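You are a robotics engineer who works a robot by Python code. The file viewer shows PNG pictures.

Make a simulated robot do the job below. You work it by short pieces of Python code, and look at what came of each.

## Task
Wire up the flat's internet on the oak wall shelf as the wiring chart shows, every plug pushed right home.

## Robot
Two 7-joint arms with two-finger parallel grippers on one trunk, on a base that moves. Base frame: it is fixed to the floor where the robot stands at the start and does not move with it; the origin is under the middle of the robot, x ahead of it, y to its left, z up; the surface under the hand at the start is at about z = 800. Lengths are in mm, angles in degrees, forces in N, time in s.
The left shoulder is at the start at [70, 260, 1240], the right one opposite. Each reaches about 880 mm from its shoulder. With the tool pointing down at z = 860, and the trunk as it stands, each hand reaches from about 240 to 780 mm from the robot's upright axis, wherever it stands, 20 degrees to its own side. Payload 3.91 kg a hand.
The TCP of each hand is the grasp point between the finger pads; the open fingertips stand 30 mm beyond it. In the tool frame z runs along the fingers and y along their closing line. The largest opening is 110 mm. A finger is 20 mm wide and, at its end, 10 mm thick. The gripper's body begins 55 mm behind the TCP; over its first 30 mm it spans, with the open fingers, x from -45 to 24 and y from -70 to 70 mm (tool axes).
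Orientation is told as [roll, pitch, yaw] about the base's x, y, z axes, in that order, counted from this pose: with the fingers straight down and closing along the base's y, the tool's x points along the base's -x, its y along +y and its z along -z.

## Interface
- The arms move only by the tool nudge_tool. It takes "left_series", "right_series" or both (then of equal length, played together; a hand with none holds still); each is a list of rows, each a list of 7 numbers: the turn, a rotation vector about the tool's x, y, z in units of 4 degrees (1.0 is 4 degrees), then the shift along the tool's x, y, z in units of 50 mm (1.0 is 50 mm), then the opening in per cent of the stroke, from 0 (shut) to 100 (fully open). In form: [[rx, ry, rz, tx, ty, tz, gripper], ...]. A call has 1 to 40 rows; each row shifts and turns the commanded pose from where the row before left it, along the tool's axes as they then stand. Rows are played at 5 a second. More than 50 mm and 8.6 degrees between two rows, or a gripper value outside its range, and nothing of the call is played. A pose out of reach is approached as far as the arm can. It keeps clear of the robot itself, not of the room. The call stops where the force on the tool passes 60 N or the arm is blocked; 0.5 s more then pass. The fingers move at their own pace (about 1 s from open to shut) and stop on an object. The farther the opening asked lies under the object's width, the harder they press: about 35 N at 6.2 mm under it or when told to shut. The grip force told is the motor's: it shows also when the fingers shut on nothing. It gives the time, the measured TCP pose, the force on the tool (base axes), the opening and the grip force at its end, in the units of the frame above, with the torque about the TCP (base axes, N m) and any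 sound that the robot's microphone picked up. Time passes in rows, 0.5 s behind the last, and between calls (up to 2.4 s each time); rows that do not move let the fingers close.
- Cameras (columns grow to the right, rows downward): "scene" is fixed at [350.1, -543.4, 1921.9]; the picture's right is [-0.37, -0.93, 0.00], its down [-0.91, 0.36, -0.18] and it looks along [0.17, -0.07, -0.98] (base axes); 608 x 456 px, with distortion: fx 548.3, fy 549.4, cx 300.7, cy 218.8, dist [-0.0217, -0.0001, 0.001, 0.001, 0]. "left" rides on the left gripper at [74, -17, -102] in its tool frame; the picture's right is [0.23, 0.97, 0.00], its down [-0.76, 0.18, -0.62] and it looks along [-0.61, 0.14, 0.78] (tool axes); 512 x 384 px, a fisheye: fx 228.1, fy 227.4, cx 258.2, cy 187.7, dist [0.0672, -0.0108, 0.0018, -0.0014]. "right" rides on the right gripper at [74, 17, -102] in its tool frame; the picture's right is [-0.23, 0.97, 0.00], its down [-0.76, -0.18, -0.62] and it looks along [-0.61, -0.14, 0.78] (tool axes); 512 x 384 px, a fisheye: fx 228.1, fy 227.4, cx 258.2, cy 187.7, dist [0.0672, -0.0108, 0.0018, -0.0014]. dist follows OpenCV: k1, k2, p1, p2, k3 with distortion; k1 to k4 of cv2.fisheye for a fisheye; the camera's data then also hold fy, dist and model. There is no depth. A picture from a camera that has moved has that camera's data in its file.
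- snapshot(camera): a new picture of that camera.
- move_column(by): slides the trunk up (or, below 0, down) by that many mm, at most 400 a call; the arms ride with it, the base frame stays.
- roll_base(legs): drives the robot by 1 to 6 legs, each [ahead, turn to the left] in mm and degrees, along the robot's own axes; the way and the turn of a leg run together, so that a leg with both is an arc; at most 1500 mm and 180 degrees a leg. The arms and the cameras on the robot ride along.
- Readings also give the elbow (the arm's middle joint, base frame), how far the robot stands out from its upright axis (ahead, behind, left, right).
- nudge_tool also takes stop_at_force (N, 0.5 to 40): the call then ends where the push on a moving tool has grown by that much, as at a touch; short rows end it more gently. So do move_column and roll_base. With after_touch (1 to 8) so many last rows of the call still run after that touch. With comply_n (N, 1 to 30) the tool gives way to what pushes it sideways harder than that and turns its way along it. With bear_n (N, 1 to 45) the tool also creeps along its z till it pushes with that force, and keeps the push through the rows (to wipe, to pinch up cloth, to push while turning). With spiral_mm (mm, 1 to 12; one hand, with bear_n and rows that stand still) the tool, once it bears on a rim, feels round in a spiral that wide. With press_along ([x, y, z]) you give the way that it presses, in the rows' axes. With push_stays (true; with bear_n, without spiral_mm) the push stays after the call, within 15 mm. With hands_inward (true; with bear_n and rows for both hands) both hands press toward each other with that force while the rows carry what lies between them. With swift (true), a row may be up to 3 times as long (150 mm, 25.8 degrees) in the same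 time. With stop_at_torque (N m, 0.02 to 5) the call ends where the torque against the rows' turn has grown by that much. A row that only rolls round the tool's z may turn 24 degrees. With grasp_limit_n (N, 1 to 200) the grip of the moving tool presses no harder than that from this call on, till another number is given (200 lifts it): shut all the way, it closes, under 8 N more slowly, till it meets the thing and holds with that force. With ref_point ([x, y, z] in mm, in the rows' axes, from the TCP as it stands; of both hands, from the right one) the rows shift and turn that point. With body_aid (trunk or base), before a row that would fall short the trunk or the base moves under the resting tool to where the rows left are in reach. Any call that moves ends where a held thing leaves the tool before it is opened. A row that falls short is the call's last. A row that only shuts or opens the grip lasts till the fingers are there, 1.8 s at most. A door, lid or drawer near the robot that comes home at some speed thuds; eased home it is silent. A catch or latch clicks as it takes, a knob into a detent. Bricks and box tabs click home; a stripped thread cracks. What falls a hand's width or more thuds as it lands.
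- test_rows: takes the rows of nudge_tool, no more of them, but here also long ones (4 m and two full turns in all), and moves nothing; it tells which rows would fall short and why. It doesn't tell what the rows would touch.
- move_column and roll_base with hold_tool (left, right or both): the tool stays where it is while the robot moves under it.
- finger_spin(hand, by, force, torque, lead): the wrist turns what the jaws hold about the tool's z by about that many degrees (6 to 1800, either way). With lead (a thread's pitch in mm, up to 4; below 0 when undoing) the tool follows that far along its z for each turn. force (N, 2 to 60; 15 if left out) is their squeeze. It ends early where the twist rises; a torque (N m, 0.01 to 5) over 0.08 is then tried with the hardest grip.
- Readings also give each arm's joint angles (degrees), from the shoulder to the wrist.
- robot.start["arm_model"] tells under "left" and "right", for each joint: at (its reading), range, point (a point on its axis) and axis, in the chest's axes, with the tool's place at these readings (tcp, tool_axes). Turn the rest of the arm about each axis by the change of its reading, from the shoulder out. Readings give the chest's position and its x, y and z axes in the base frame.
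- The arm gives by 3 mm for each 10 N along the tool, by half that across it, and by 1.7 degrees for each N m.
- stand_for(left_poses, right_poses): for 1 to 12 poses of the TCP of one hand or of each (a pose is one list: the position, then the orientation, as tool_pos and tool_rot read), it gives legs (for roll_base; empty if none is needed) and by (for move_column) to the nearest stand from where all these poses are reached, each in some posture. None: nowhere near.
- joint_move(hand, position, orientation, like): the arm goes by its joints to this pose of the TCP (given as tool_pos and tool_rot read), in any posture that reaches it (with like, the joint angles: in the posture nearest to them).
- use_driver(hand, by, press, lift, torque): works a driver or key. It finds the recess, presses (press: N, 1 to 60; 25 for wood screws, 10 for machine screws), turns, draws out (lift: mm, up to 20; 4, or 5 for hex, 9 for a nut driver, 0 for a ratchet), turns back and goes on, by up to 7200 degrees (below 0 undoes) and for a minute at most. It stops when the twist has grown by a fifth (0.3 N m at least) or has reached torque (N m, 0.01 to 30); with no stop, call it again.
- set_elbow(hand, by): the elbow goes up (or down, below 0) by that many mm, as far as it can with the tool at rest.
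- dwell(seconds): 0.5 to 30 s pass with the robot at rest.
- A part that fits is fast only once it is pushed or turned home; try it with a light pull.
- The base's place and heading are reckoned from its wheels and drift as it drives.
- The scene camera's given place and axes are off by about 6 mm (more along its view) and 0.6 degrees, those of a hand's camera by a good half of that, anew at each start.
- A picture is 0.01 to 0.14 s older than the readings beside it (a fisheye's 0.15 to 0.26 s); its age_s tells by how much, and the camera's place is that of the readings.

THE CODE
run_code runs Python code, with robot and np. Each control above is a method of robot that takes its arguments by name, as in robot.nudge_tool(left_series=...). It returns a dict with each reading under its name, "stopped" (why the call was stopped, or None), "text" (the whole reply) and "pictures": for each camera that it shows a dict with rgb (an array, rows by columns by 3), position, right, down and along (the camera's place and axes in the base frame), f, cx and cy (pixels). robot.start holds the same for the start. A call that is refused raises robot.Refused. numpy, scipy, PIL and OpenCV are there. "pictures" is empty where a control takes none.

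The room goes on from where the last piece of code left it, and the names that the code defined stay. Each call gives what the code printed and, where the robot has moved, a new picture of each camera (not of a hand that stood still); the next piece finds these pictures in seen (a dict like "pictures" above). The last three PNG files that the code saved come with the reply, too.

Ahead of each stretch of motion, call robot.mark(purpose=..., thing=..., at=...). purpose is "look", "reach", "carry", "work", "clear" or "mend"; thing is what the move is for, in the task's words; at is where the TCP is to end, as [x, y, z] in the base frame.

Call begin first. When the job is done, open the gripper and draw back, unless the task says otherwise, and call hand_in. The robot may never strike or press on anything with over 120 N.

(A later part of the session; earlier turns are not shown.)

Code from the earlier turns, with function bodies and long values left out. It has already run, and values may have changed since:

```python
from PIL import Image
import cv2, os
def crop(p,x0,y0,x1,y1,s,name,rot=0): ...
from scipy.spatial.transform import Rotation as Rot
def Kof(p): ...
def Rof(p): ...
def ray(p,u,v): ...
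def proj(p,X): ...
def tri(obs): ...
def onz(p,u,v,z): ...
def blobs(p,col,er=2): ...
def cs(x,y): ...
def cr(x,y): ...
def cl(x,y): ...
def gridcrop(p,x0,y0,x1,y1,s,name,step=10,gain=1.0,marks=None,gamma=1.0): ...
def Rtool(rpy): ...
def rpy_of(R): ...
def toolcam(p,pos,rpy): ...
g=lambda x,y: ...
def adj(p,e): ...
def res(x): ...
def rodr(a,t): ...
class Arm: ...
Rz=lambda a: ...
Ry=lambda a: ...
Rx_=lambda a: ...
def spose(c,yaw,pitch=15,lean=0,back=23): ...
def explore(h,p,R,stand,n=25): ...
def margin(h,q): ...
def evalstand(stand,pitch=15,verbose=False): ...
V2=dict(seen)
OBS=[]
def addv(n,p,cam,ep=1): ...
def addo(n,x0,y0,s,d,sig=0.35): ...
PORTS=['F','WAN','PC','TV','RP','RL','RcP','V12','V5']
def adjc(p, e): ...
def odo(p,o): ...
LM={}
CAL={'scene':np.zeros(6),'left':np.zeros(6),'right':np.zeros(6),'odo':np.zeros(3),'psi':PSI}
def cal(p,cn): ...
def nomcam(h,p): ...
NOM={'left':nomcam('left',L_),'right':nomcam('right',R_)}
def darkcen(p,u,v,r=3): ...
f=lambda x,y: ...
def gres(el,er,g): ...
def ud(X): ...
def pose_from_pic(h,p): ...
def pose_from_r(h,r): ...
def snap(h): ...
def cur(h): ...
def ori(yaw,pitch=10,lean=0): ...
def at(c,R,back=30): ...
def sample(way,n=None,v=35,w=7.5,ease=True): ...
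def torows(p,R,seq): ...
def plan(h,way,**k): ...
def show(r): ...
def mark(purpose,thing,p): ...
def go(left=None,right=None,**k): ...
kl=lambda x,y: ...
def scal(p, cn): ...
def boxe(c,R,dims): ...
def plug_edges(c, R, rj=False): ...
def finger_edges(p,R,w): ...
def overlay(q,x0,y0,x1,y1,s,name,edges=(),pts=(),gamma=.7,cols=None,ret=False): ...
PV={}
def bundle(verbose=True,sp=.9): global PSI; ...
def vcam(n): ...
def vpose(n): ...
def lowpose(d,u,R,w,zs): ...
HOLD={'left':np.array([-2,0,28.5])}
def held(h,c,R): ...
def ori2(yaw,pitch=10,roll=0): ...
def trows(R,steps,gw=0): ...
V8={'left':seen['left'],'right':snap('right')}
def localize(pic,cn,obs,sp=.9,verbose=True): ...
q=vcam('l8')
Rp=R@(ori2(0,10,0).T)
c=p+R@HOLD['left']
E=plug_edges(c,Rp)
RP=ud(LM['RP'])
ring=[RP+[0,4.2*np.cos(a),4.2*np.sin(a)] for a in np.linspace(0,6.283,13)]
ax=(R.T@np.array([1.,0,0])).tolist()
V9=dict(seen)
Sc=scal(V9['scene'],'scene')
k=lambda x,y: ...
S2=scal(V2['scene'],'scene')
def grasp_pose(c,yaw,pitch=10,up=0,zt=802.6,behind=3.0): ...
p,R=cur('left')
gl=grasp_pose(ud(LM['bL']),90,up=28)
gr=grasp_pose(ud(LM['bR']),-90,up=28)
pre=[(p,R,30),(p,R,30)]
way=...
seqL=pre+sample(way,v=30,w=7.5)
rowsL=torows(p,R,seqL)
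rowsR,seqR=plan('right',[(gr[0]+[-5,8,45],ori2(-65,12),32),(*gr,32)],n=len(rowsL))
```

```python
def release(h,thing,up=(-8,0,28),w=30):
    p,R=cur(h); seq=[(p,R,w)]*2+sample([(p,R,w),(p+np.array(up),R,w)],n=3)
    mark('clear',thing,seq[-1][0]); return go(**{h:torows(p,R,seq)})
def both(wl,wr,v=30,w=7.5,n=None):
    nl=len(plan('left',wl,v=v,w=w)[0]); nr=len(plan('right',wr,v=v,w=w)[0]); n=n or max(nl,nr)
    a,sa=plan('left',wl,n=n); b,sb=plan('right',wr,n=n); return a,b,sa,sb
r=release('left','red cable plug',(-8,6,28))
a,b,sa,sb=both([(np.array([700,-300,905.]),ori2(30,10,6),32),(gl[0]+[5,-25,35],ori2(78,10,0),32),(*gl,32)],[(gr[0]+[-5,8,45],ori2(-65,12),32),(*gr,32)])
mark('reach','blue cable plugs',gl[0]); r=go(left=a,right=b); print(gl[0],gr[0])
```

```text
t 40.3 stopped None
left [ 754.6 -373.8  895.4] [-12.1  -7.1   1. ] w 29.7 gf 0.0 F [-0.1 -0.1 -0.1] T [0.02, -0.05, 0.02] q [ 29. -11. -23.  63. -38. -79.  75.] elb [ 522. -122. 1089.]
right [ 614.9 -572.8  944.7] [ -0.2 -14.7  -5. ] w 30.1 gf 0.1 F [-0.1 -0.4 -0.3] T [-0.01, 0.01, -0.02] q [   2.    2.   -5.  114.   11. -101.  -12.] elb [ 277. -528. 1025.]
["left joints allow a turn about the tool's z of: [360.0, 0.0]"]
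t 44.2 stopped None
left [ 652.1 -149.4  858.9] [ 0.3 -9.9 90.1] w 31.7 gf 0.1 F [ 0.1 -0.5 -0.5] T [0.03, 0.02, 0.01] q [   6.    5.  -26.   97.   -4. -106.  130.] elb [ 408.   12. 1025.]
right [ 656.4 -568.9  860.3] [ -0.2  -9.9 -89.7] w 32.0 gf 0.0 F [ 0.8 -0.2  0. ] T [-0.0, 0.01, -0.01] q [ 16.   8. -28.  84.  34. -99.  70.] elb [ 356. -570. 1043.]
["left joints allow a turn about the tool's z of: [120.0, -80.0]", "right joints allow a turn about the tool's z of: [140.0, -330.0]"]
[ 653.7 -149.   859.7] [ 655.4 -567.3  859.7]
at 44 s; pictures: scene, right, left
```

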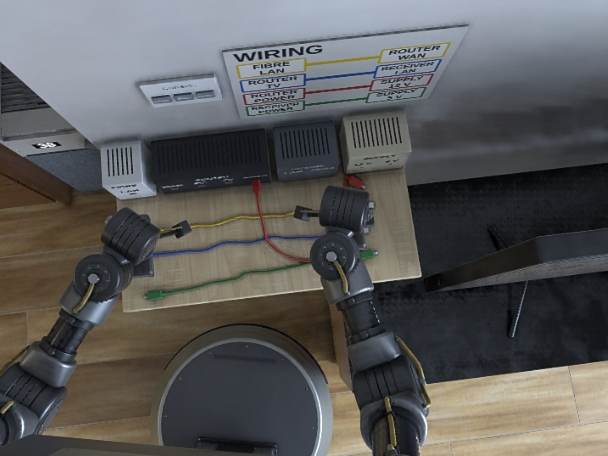

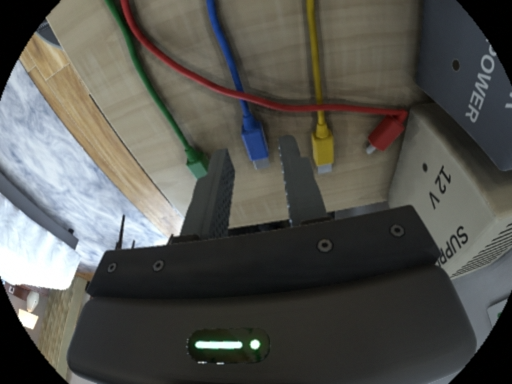

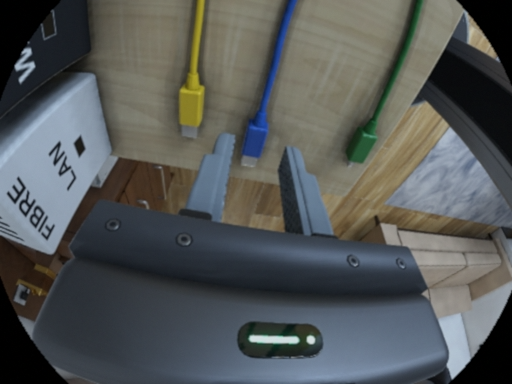

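```python
from scipy.spatial import ConvexHull
from scipy.ndimage import gaussian_filter, binary_dilation
from scipy.optimize import minimize
def colmask(rgb,col):
    a=rgb.astype(float)+4; r_,g_,b_=a[...,0],a[...,1],a[...,2]
    if col=='b': s=(b_-r_)/(b_+r_); lo,hi=.13,.33
    elif col=='y': s=((r_+g_)/2-b_)/((r_+g_)/2+b_); lo,hi=.2,.42
    elif col=='r': s=(r_-g_)/(r_+g_); lo,hi=.08,.25
    else: s=(g_-r_)/(g_+r_); lo,hi=.05,.22
    return np.clip((s-lo)/(hi-lo),0,1)
def rbox(dims,rad=1.0):
    V=[]
    for sx in(-1,1):
        for sy in(-1,1):
            for sz in(-1,1):
                s=np.array([sx,sy,sz]); b=(np.array(dims)/2-rad)*s
                V+=[b+rad*s*e for e in([1,0,0],[0,1,0],[0,0,1],[.7,.7,0],[.7,0,.7],[0,.7,.7])]
    return np.array(V)
an=np.linspace(0,2*np.pi,12,endpoint=False)
def silh(q,c,R,dims,box,ss=6,occ=None):
    x0,y0,x1,y1=box; im=np.zeros(((y1-y0)*ss,(x1-x0)*ss),np.uint8); L=dims[0]/2
    boot=np.r_[np.c_[np.full(12,-L),5.2*np.cos(an),5.2*np.sin(an)],np.c_[np.full(12,-L-12),3.2*np.cos(an),3.2*np.sin(an)]]
    def fill(V,val):
        uv=(proj(q,V)-[x0,y0]+.5)*ss-.5; cv2.fillConvexPoly(im,np.round(uv[ConvexHull(uv).vertices]*16).astype(np.int32),val,cv2.LINE_AA,4)
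    for V in(rbox(dims),boot): fill(V@R.T+c,255)
    return gaussian_filter(cv2.resize(im,(x1-x0,y1-y0),interpolation=cv2.INTER_AREA)/255.,.5)
def fitplug(q,col,c0,yaw0,dims=(26,14.5,13),freedims=False,excl=None):
    uv=proj(q,rbox(dims)@Rz(yaw0).T+c0); box=(max(0,int(uv[:,0].min())-12),max(0,int(uv[:,1].min())-14),min(q['rgb'].shape[1],int(uv[:,0].max())+12),min(q['rgb'].shape[0],int(uv[:,1].max())+12))
    M=colmask(q['rgb'],col)[box[1]:box[3],box[0]:box[2]]
    def f(x):
        dm=np.array(dims)+(x[3:6] if freedims else 0)
        return ((silh(q,np.array(c0)+[x[0],x[1],0],Rz(yaw0+x[2]),dm,box)-M)**2).sum()
    n=6 if freedims else 3; x=np.zeros(n)
    for sc in(2,.5): x=minimize(f,x,method='Nelder-Mead',options=dict(initial_simplex=np.r_[[x],x+np.eye(n)*sc],xatol=.02,fatol=.01)).x
    return np.array(c0)+[x[0],x[1],0],yaw0+x[2],x[3:]+np.array(dims) if freedims else None,round(f(x),1)
V10=dict(seen); ql,qr=scal(V10['left'],'left'),scal(V10['right'],'right')
FIT={}
for q,nm,col,yaw in[(ql,'yL','y',90),(ql,'bL','b',90),(ql,'gL','g',90),(qr,'bR','b',-90),(qr,'yR','y',-90)]:
    c0=ud(LM[nm]); c0[2]=806.5; FIT[nm]=fitplug(q,col,c0,yaw); print(nm,c0,FIT[nm],fitplug(q,col,c0,yaw,freedims=True))
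for h,q,ks in(('left',ql,('yL','bL')),('right',qr,('yR','bR'))):
    p,R=pose_from_pic(h,V10[h]); print(h,p)
    E=sum([plug_edges(FIT[k][0],Rz(FIT[k][1]),True) for k in ks],[])+finger_edges(p,R,33)
    overlay(q,170 if h=='left' else 205,65,320 if h=='left' else 355,190,8,h+'.png',E,[])
```

```text
yL [ 704.5 -155.9  806.5] (array([ 702.9, -155.9,  806.5]), np.float64(90.53829856870342), None, np.float64(22.3)) (array([ 703. , -156. ,  806.5]), np.float64(90.38835113364489), array([27.3, 14. , 12.8]), np.float64(12.5))
bL [ 653.7 -136.6  806.5] (array([ 654.1, -137.1,  806.5]), np.float64(89.7978320879137), None, np.float64(31.8)) (array([ 654. , -136.7,  806.5]), np.float64(90.0724962264171), array([28.2, 14.6, 10. ]), np.float64(28.5))
gL [ 571.4 -153.5  806.5] (array([ 572.2, -153.9,  806.5]), np.float64(94.31592581106415), None, np.float64(54.5)) (array([ 572.2, -153.9,  806.5]), np.float64(94.11999864247856), array([26.8, 13.6, 11.9]), np.float64(36.6))
bR [ 655.4 -579.7  806.5] (array([ 655.8, -581. ,  806.5]), np.float64(-90.25557178921166), None, np.float64(61.1)) (array([ 655.8, -580.8,  806.5]), np.float64(-89.98468638927098), array([28.4, 13.7, 11.9]), np.float64(44.5))
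yR [ 706.2 -598.2  806.5] (array([ 707.5, -598. ,  806.5]), np.float64(-88.91760647539277), None, np.float64(54.1)) (array([ 707.9, -599.5,  806.5]), np.float64(-88.32429503280113), array([36. , 15.5,  1.5]), np.float64(22.6))
left [ 652.1 -147.7  859.8]
right [ 657.2 -568.3  861.2]
at 44 s; pictures: left.png, right.png
```

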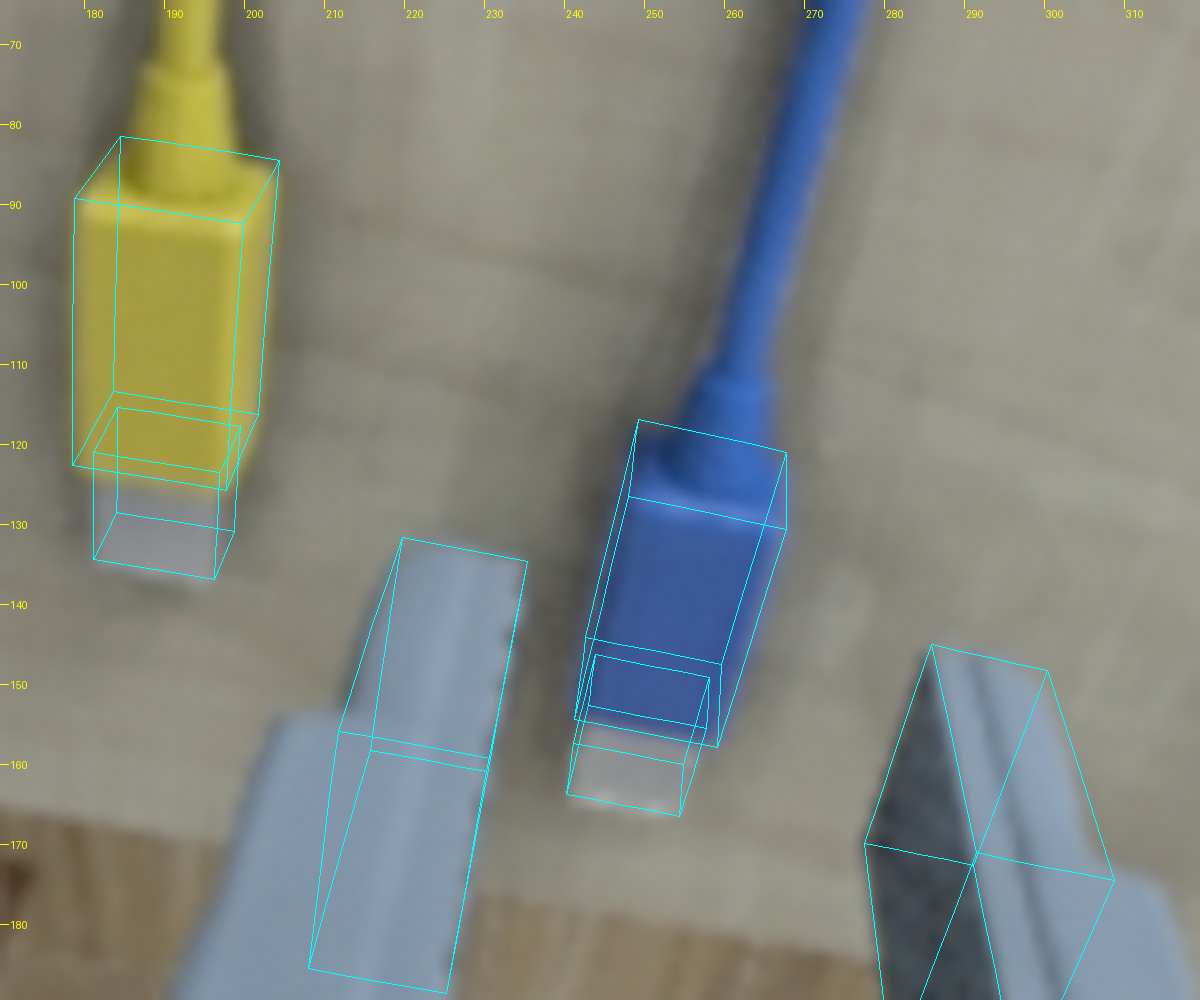

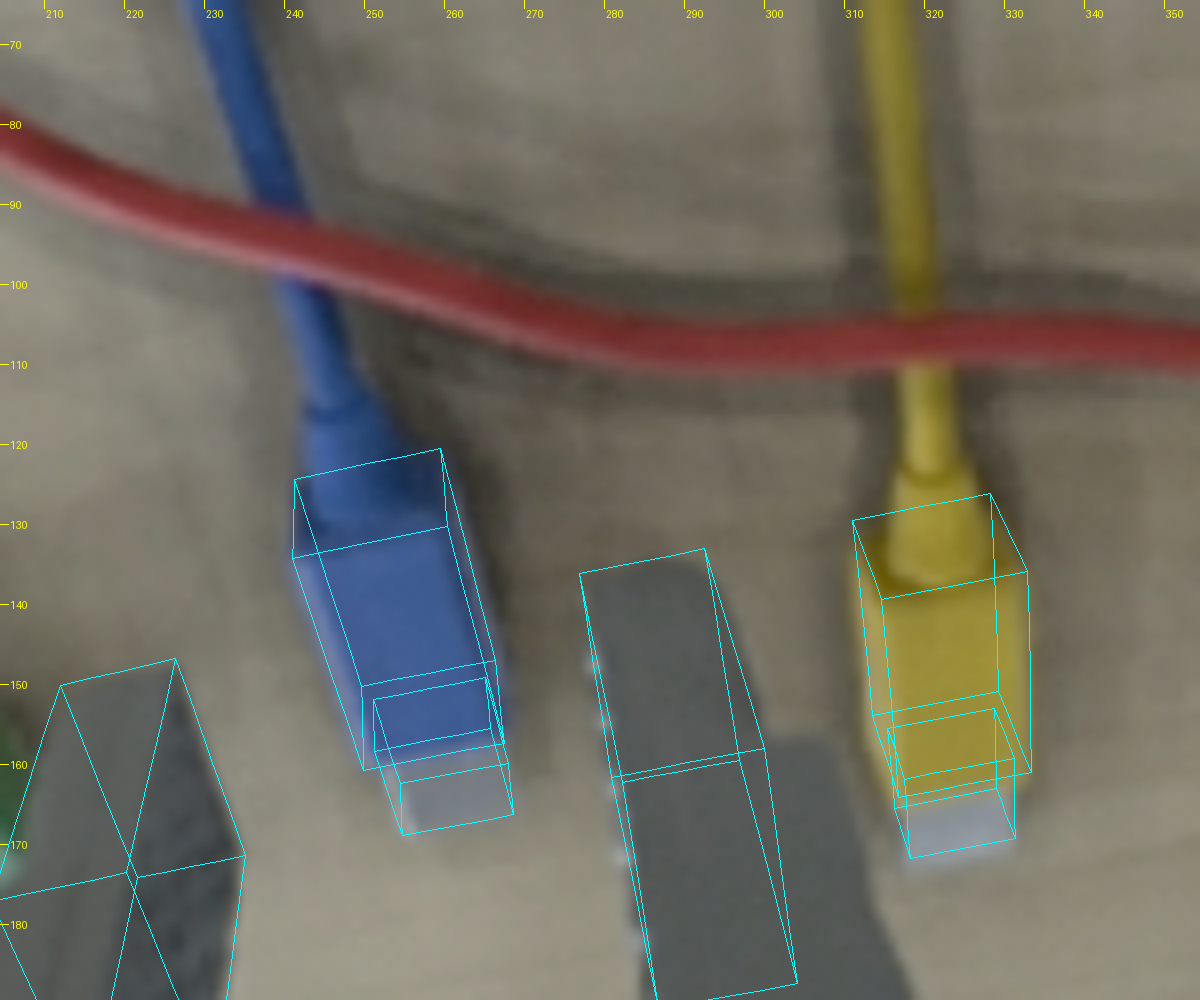

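```python
def descend_rows(h,pic,c,yaw,zfix=0,n=4,w=32,**k):
    p,R=pose_from_pic(h,pic); p=p+[0,0,zfix]; g_=grasp_pose(c,yaw,**k); m=grasp_pose(c,yaw,up=12,**k)
    seq=sample([(p,R,w),(*m,w),(*g_,w)],n=n)+[(*g_,0)]
    return torows(p,R,seq),g_
a,gl=descend_rows('left',V10['left'],FIT['bL'][0],90,-.4); b,gr=descend_rows('right',V10['right'],FIT['bR'][0],-90,-.4)
mark('reach','blue cable plugs',gl[0]); r=go(left=a,right=b); print(gl[0],gr[0])
```

```text
t 46.1 stopped None
left [ 653.1 -146.4  831.6] [ 0.2 -9.9 90. ] w 14.0 gf 34.9 F [-0.3 -0.6  0.2] T [0.03, -0.02, 0.02] q [   6.    5.  -26.   92.   -3. -101.  130.] elb [ 409.    9. 1024.]
right [ 654.2 -572.2  831.4] [  0.  -10.2 -90.2] w 14.0 gf 34.9 F [0.3 1.1 3. ] T [-0.06, -0.03, 0.01] q [ 14.   6. -25.  79.  33. -92.  69.] elb [ 352. -554. 1040.]
["left joints allow a turn about the tool's z of: [140.0, -90.0]", "right joints allow a turn about the tool's z of: [160.0, -360.0]"]
[ 654.1 -144.6  832.1] [ 655.8 -573.5  832.1]
at 46 s; pictures: scene, right, left
```

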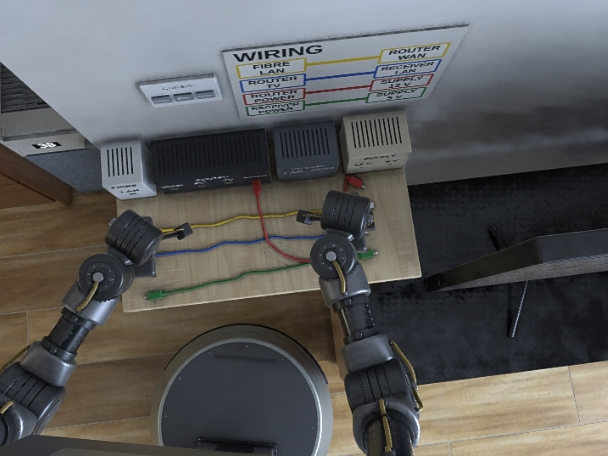

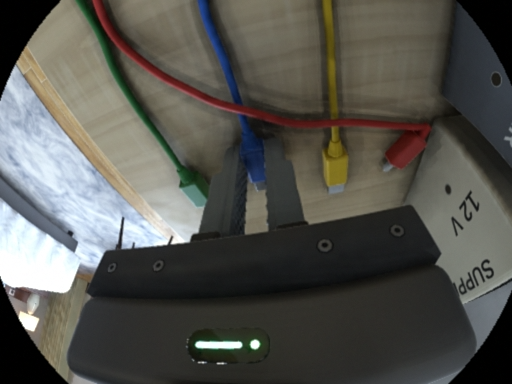

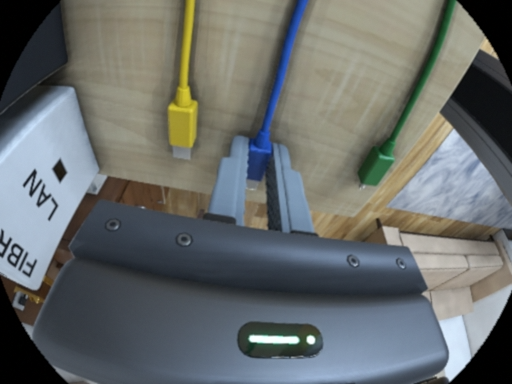

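```python
V11=dict(seen)
RPT=ori2(0,10,0).T   # plug axes in the tool frame
def tcam(h,pic): return adjc(NOM[h],CAL[h])|{'rgb':pic['rgb']}
def inhand(h,pic,col,drop,name=None,rj=True,pitch=10):
    # plug centre lies 'drop' below the TCP; fit its shift along its own axis from the front edge of the body
    q=tcam(h,pic); Rp=ori2(0,pitch,0).T; M=colmask(pic['rgb'],col); sg=1 if h=='left' else -1
    from scipy.ndimage import map_coordinates
    xs=np.arange(10,32,.1); prof=np.zeros(len(xs))
    for y in(1,2,3,4):
        uv=proj(q,np.array([Rp@[x,sg*y,-drop+6.2] for x in xs])); prof+=map_coordinates(M,[uv[:,1],uv[:,0]],order=1)/4
    lev=(np.median(prof[:30])+np.median(prof[-30:]))/2; i=np.where(prof>lev)[0].max(); c=Rp@[xs[i]-13.2,0,-drop]
    print(h,'front edge',xs[i].round(1),'ahead of TCP; hold',c)
    if name: overlay(q,225,120,290,205,12,name,plug_edges(c,Rp,rj),[],gamma=.55)
    return c
HOLD['left']=inhand('left',V11['left'],'b',25.3,'a.png'); HOLD['right']=inhand('right',V11['right'],'b',24.8,'b.png')
TV,RLp=ud(LM['TV']),ud(LM['RL'])
H=lambda h,c,yaw,roll=0:(*held(h,c,ori2(yaw,10,roll)),0)
wl=[H('left',(645,-139,828),89),H('left',(600,-143,842),84),H('left',(565,-160,850),68),H('left',(575,-205,885),35),H('left',(630,-245,880),8),H('left',(690,-265,855),0)]
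wr=[H('right',(647,-579,828),-89),H('right',(600,-577,842),-84),H('right',(565,-565,850),-68),H('right',(575,-525,885),-35),H('right',(640,-480,878),-8),H('right',RLp-[25+20,0,0],0)]
a,b,sa,sb=both(wl,wr,v=26,w=7); print(len(a),robot.test_rows(left_series=a,right_series=b)['text'])
for s1,s2 in zip(sa,sb):
    c1=s1[0]+s1[1]@HOLD['left']; c2=s2[0]+s2[1]@HOLD['right']; t1=c1-s1[1]@RPT[:,0]*25; t2=c2-s2[1]@RPT[:,0]*25
    print(c1.round(),c2.round(),round(np.linalg.norm(t1-t2)),round(np.linalg.norm(s1[0]+s1[1]@NOM['left']['position']-s2[0]-s2[1]@NOM['right']['position'])))
```

```text
left front edge 19.5 ahead of TCP; hold [-1.8  0.  26. ]
right front edge 19.4 ahead of TCP; hold [-1.8  0.  25.5]
24 every row is in reach
[ 653. -139.  813.] [ 653. -579.  814.] 390 246
[ 649. -139.  823.] [ 649. -579.  825.] 390 246
[ 640. -139.  831.] [ 640. -579.  832.] 390 245
[ 620. -141.  838.] [ 618. -578.  838.] 388 242
[ 599. -143.  842.] [ 596. -577.  843.] 384 237
[ 582. -148.  845.] [ 579. -573.  846.] 376 229
[ 570. -154.  847.] [ 567. -568.  848.] 366 219
[ 565. -160.  850.] [ 565. -563.  852.] 356 211
[ 566. -167.  855.] [ 566. -557.  859.] 346 204
[ 567. -174.  862.] [ 568. -550.  867.] 335 197
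[ 568. -181.  870.] [ 570. -543.  875.] 323 192
[ 570. -189.  877.] [ 572. -535.  881.] 312 187
[ 572. -196.  883.] [ 574. -527.  885.] 300 183
[ 575. -204.  885.] [ 579. -519.  885.] 287 180
[ 579. -212.  885.] [ 589. -508.  884.] 274 178
[ 587. -220.  884.] [ 604. -497.  882.] 260 177
[ 599. -228.  883.] [ 622. -487.  880.] 248 177
[ 612. -236.  882.] [ 640. -480.  878.] 237 177
[ 627. -244.  880.] [ 660. -474.  873.] 227 177
[ 643. -251.  876.] [ 682. -470.  864.] 219 176
[ 660. -256.  869.] [ 702. -467.  855.] 213 175
[ 674. -261.  863.] [ 718. -465.  847.] 209 174
[ 684. -263.  858.] [ 730. -464.  842.] 206 172
[ 690. -265.  855.] [ 736. -463.  839.] 204 172
at 46 s; pictures: scene, a.png, b.png
```

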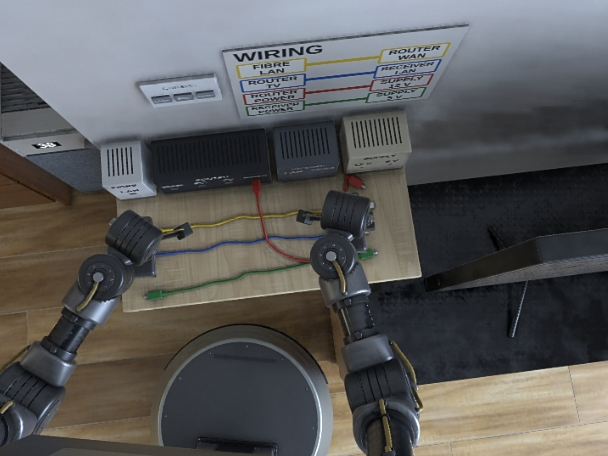

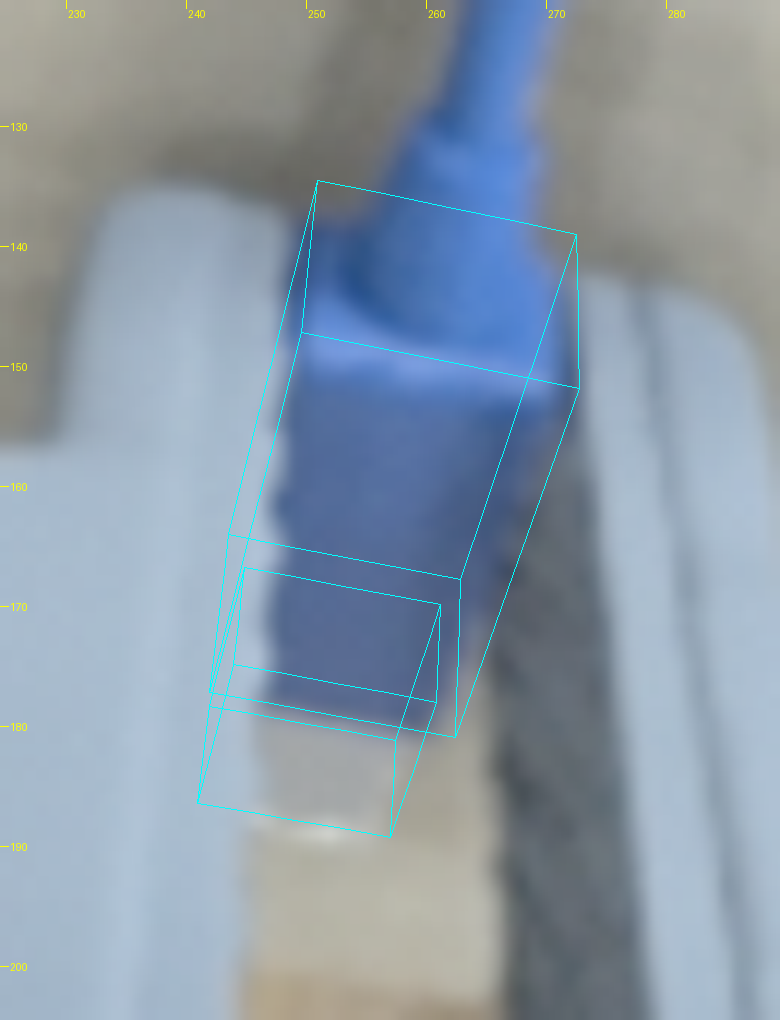

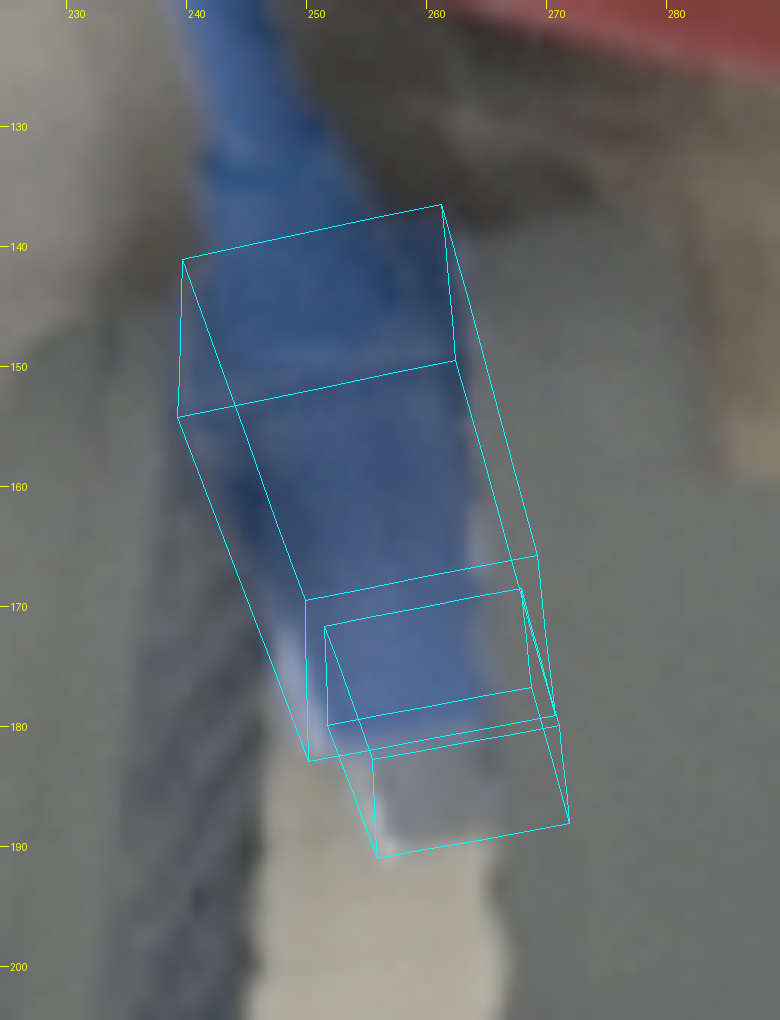

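```python
wl=[H('left',(645,-139,826),89),H('left',(605,-141,838),86),H('left',(568,-143,841),78),H('left',(555,-162,850),58)]
wr=[H('right',(647,-579,826),-89),H('right',(605,-578,838),-86),H('right',(566,-578,841),-78),H('right',(550,-563,850),-58)]
a,b,sa,sb=both(wl,wr,v=22,w=7); t=robot.test_rows(left_series=a,right_series=b)['text']; print(len(a),t)
if 'every row' in t:
    mark('carry','blue cable plugs',sb[-1][0]); r=go(left=a,right=b)
```

```text
11 every row is in reach
t 48.8 stopped None
left [ 550.6 -168.6  874.2] [ -0.2 -10.   57.8] w 14.0 gf 35.0 F [ 0.3 -0.3  0.7] T [-0.0, 0.04, 0.02] q [  -4.   10.  -37.  112.  -14. -106.  120.] elb [ 348.   51. 1023.]
right [ 545.3 -558.7  873.3] [  0.1  -9.9 -57.8] w 14.0 gf 35.3 F [ 0.1  0.2 -0.2] T [0.0, 0.0, 0.01] q [ -2.  17. -29. 110.  27. -99.  51.] elb [ 231. -603. 1032.]
["left joints allow a turn about the tool's z of: [100.0, -60.0]", "right joints allow a turn about the tool's z of: [140.0, -270.0]"]
at 49 s; pictures: scene, right, left
```

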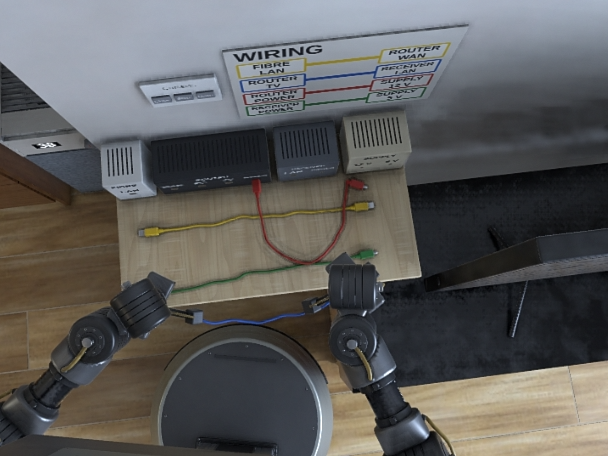

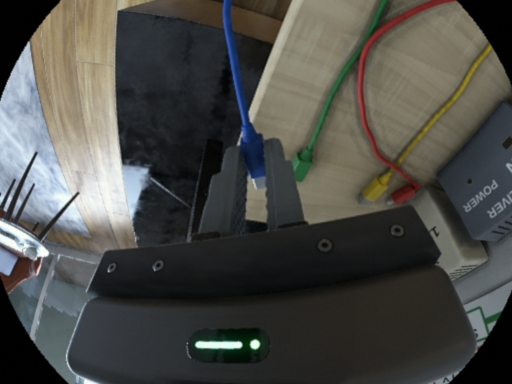

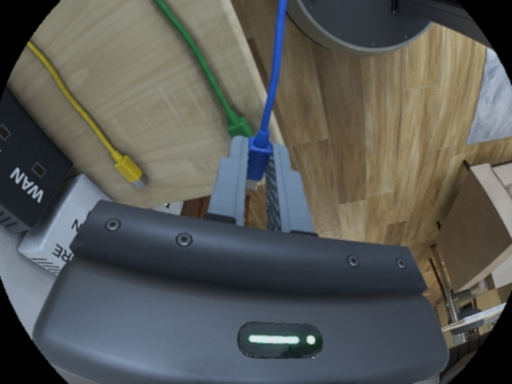

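```python
wl=[H('left',(590,-180,885),38),H('left',(650,-220,895),12),H('left',(705,-268,858),0)]
wr=[H('right',(590,-545,885),-38),H('right',(660,-500,892),-12),H('right',(710,-468,856),-1),H('right',RLp-[25+18,0,0],0)]
a,b,sa,sb=both(wl,wr,v=26,w=7); t=robot.test_rows(left_series=a,right_series=b)['text']; print(len(a),t)
if 'every row' in t:
    mark('carry','blue cable plugs',sb[-1][0]); r=go(left=a,right=b); print(sa[-1][0],sb[-1][0])
```

```text
15 every row is in reach
t 52.4 stopped None
left [ 698.1 -268.9  880. ] [ 0.1 -9.9  0.2] w 14.0 gf 35.1 F [ 0.5 -0.2  0.7] T [0.0, 0.0, 0.01] q [ 15.  -3. -28.  87. -25. -94.  64.] elb [ 452.  -51. 1044.]
right [ 732.  -462.6  863.4] [ -0.3 -10.    0.1] w 14.0 gf 35.2 F [-0.2 -0.6  0.1] T [0.04, -0.02, -0.01] q [ 18.  -5. -18.  77.   7. -86.   0.] elb [ 389. -493. 1046.]
["left joints allow a turn about the tool's z of: [280.0, -190.0]", "right joints allow a turn about the tool's z of: [50.0, -330.0]"]
[ 698.7 -268.   883.3] [ 732.  -463.4  863.8]
at 52 s; pictures: scene, right, left
```

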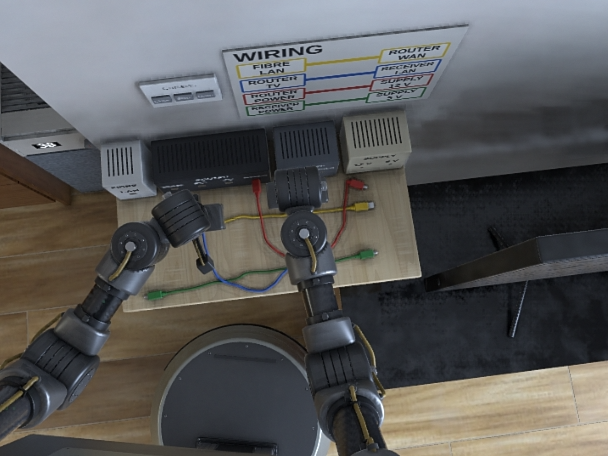

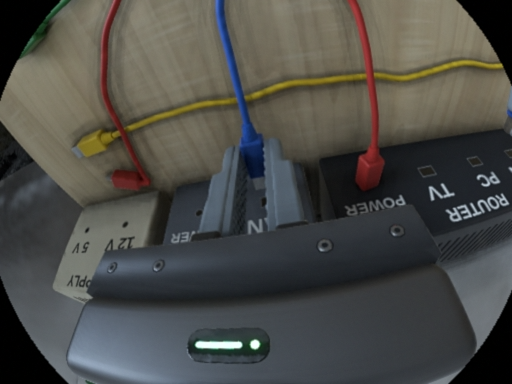

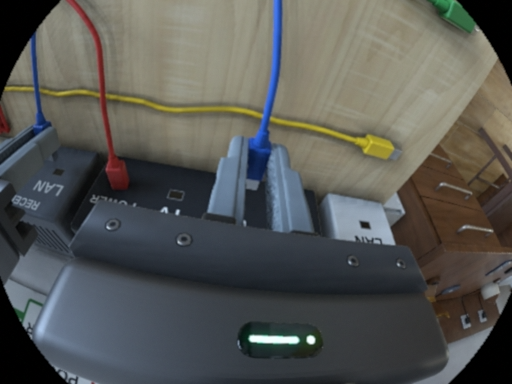

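```python
from scipy.ndimage import map_coordinates
def rect(q,c,hu,hz,res=.25,gray=True):
    uu,zz=np.meshgrid(np.arange(hu,-hu-1e-6,-res),np.arange(hz,-hz-1e-6,-res))
    uv=proj(q,np.c_[np.full(uu.size,c[0]),c[1]+uu.ravel(),c[2]+zz.ravel()])
    if gray: return map_coordinates(q['rgb'].astype(float).mean(2),[uv[:,1],uv[:,0]],order=3,mode='nearest').reshape(uu.shape)
    return np.stack([map_coordinates(q['rgb'][...,i].astype(float),[uv[:,1],uv[:,0]],order=3,mode='nearest').reshape(uu.shape) for i in range(3)],-1)
def findport(q,k):
    c=ud(LM[k]); rj=k in('F','WAN','PC','TV','RL'); res=.2; A=rect(q,c,18,15,res).astype(np.float32)
    uu,zz=np.meshgrid(np.arange(-10,10.01,res) if rj else np.arange(-6.4,6.41,res),np.arange(-7.6,7.61,res) if rj else np.arange(-6.4,6.41,res))
    ins=(abs(uu)<6.2)&(abs(zz)<4.4) if rj else np.hypot(uu,zz)<3; rim=((abs(uu)<7.4)&(abs(zz)<5.6) if rj else np.hypot(uu,zz)<4.2)&~ins
    T=(rim*1.+ins*.1) if k in('WAN','PC','TV','RP') else (-1.*ins)
    T=gaussian_filter(T,3).astype(np.float32); m=cv2.matchTemplate(A,T,cv2.TM_CCOEFF_NORMED); j,i=np.unravel_index(m.argmax(),m.shape)
    du=-(i-(m.shape[1]-1)/2)*res; dz=-(j-(m.shape[0]-1)/2)*res
    return proj(q,c+[0,du,dz])[0],float(m.max()),du,dz
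def autoview(n,pic,h,ks,thr=.7):
    addv(n,pic,h); q=scal(pic,h); OBS[:]=[o for o in OBS if o[0]!=n]
    for k in ks:
        uv,sc,du,dz=findport(q,k); print(n,k,uv,round(sc,2),round(du,1),round(dz,1),end=' | ')
        if sc>thr: OBS.append((n,k,uv[0],uv[1],.35))
    print()
V12=dict(seen)
autoview('r12',V12['right'],'right',['V5','V12','RcP','TV','PC']); autoview('l12',V12['left'],'left',['RL','TV','F'])
bundle(False)
def report(n,h,port,name=None,rj=True):
    q=vcam(n); p,R=vpose(n); Rp=R@RPT; c=p+R@HOLD[h]; P_=ud(LM[port]); tip=c+Rp[:,0]*(25 if rj else 22.5)
    print(n,'pv',PV[n].round(1),'tcp',p,'tip',tip,'port',P_,'gap',P_-tip,'plug rpy',Rot.from_matrix(Rp).as_euler('xyz',degrees=True))
    if name:
        hu,hz=(6.2,4.4) if rj else (3,3); V=[P_+[0,a*hu,b*hz] for a,b in((1,1),(1,-1),(-1,-1),(-1,1),(1,1))]
        overlay(q,215,125,300,235,11,name,plug_edges(c,Rp,rj)+list(zip(V,V[1:])),[P_],gamma=.55)
    return p,R,P_-tip
p,R,gap=report('r12','right','RL','a.png')
overlay(vcam('l12'),0,100,220,230,6,'b.png',[],[ud(LM[k]) for k in PORTS],gamma=.55)
overlay(vcam('r12'),300,110,512,230,6,'c.png',[],[ud(LM[k]) for k in PORTS],gamma=.55)
print({k:np.round(v,2).tolist() for k,v in CAL.items()})
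```

```text
r12 V5 [ 86.7 229.8] 0.95 3.6 2.8 | r12 V12 [124.7 224.1] 0.96 2.2 2.6 | r12 RcP [198.6 212.6] 0.65 1.2 2.6 | r12 TV [426.8 170.7] 0.92 -0.0 1.8 | r12 PC [474.4 160.7] 0.9 -0.4 1.6 | 
l12 RL [ 58.1 171.5] 0.96 0.6 1.2 | l12 TV [175.5 194.5] 0.87 -0.4 0.8 | l12 F [364.8 224.6] 0.97 -1.6 0.2 | 
r12 pv [ 0.1 -0.1  0.1 -0.5 -0.9  0.1] tcp [ 731.5 -463.5  864.5] tip [ 762.7 -463.6  839.7] port [ 781.6 -463.4  839.1] gap [18.9  0.2 -0.6] plug rpy [-0.2 -0.  -0.1]
{'scene': [0.29, 0.4, 0.06, 1.43, -2.21, -13.07], 'left': [0.02, 0.03, 0.16, 0.03, 0.08, 1.61], 'right': [-0.39, 0.06, 0.12, 2.1, -2.03, 1.55], 'odo': [-5.13, -1.71, -0.42], 'psi': -15.5}
at 52 s; pictures: a.png, b.png, c.png
```

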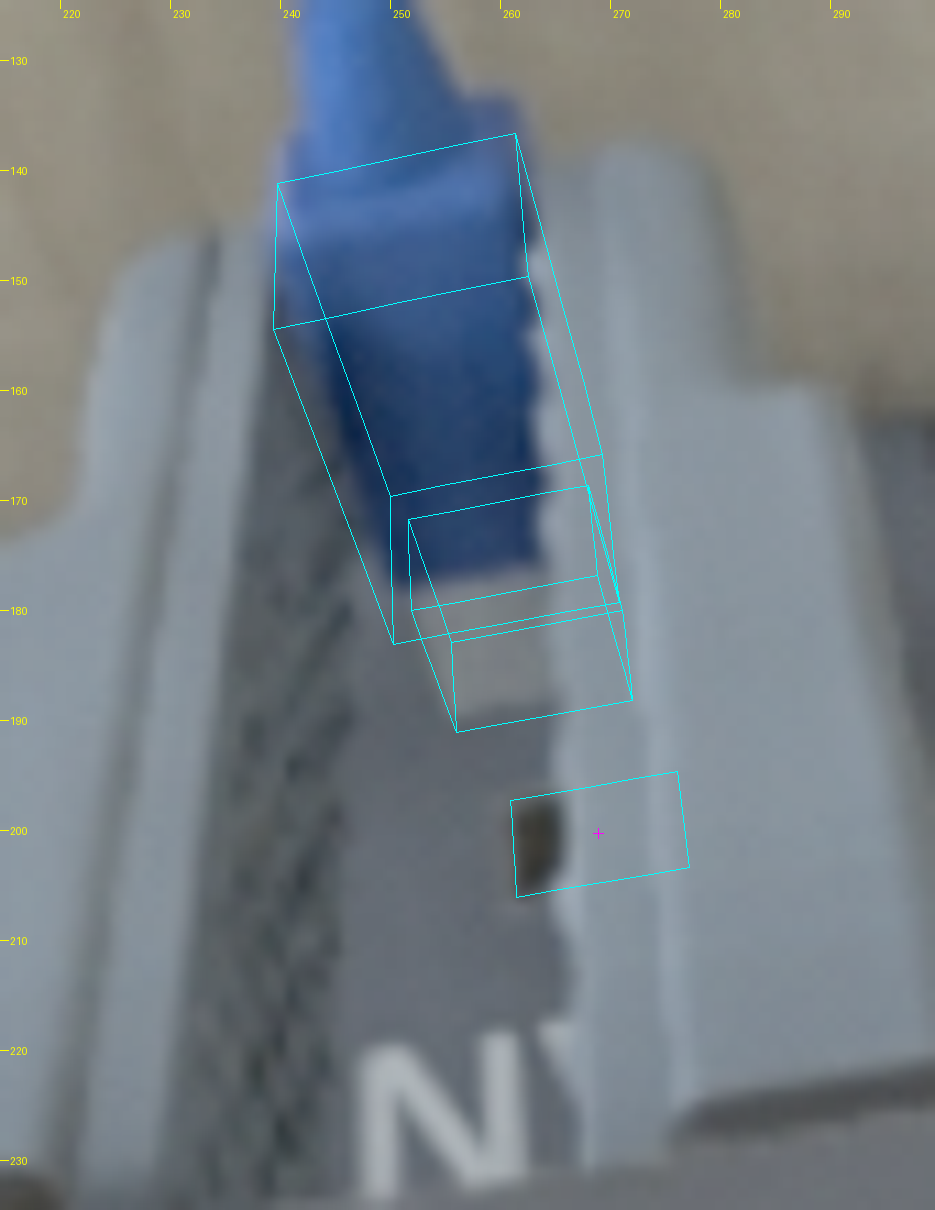

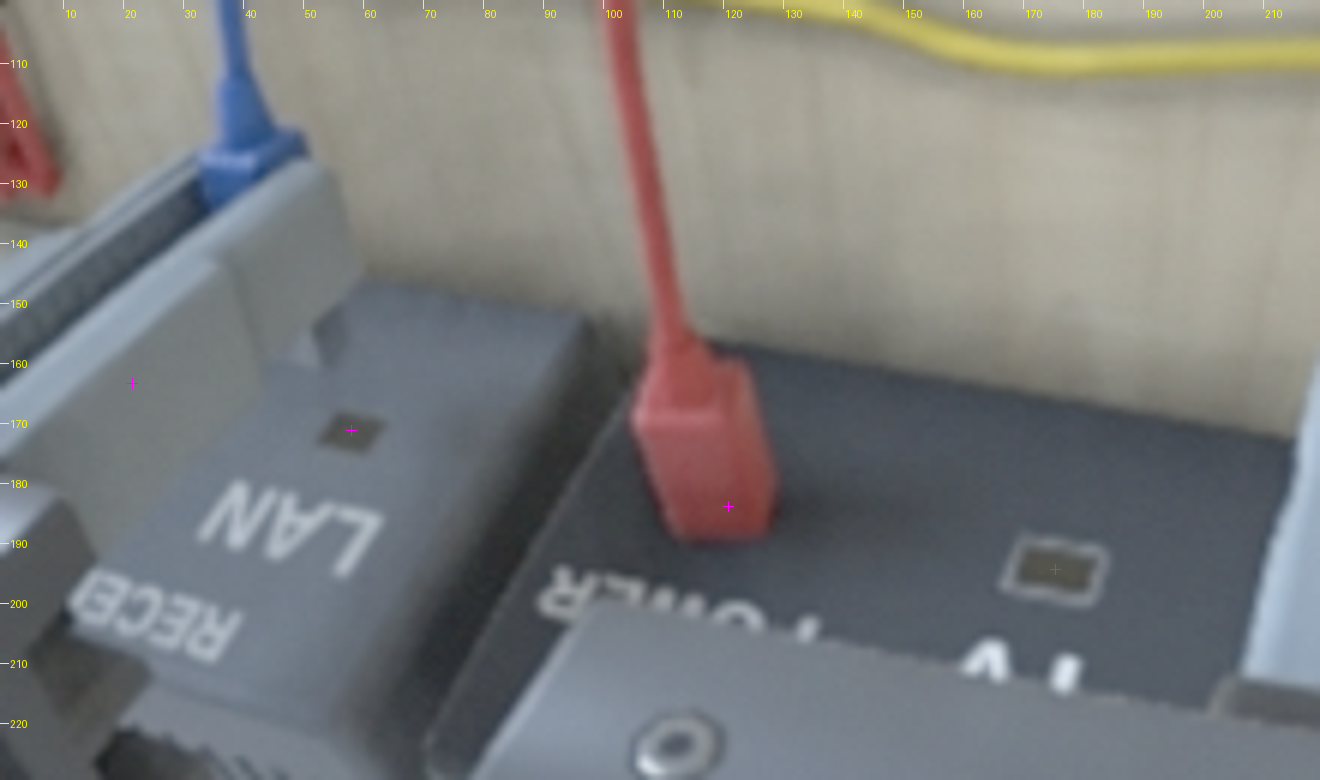

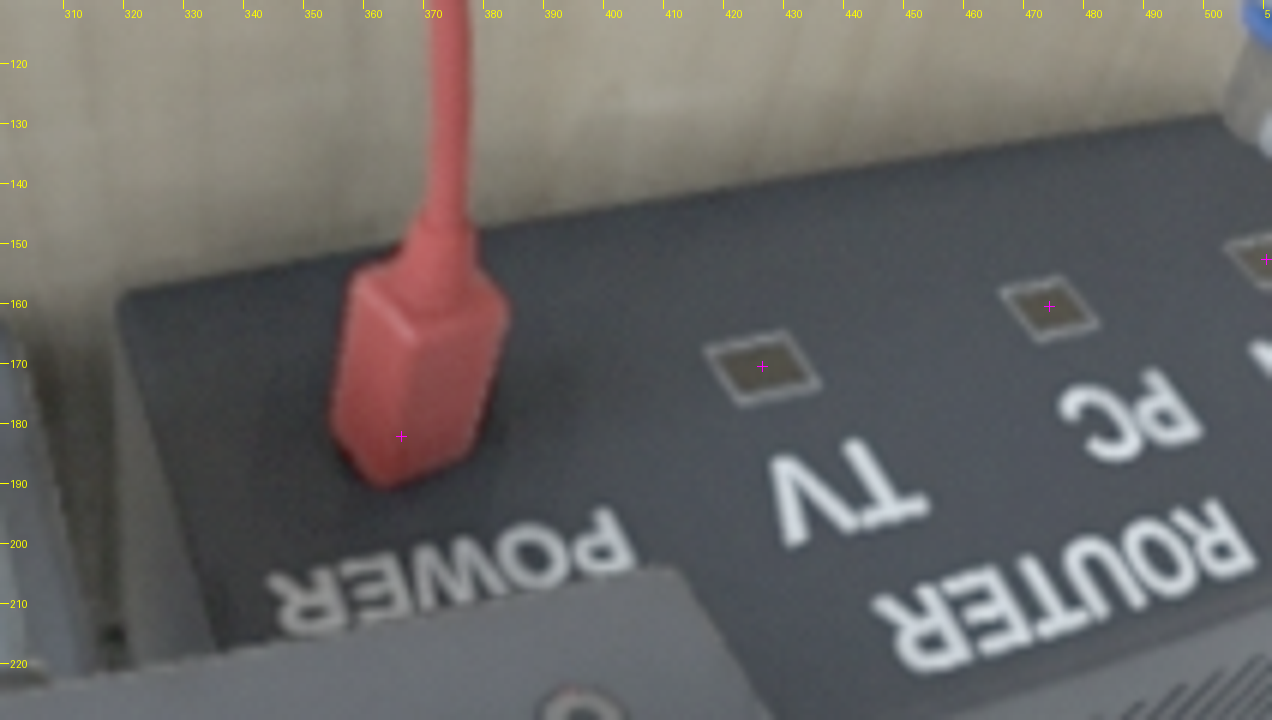

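```python
def strip(pics,box,s,name,gamma=.55):
    x0,y0,x1,y1=box; ims=[]
    for p in pics:
        gridcrop(p,x0,y0,x1,y1,s,'tmp.jpg',10,gamma=gamma); ims.append(Image.open('tmp.jpg').copy())
    W_=sum(i.width for i in ims); o=Image.new('RGB',(W_,ims[0].height)); x=0
    for i in ims: o.paste(i,(x,0)); x+=i.width
    o.save(name)
V11b=globals().get('V11b')
strip([V11['right'],V12['right']],(228,105,283,200),12,'a.png')
strip([V11['left'],V12['left']],(232,105,287,200),12,'b.png')
p,R=vpose('r12'); E=plug_edges(p+R@HOLD['right'],R@RPT,True)+finger_edges(p,R,15)
overlay(vcam('l12'),10,95,85,180,13,'c.png',E,[],gamma=.55)
```

```text
at 52 s; pictures: a.png, b.png, c.png
```

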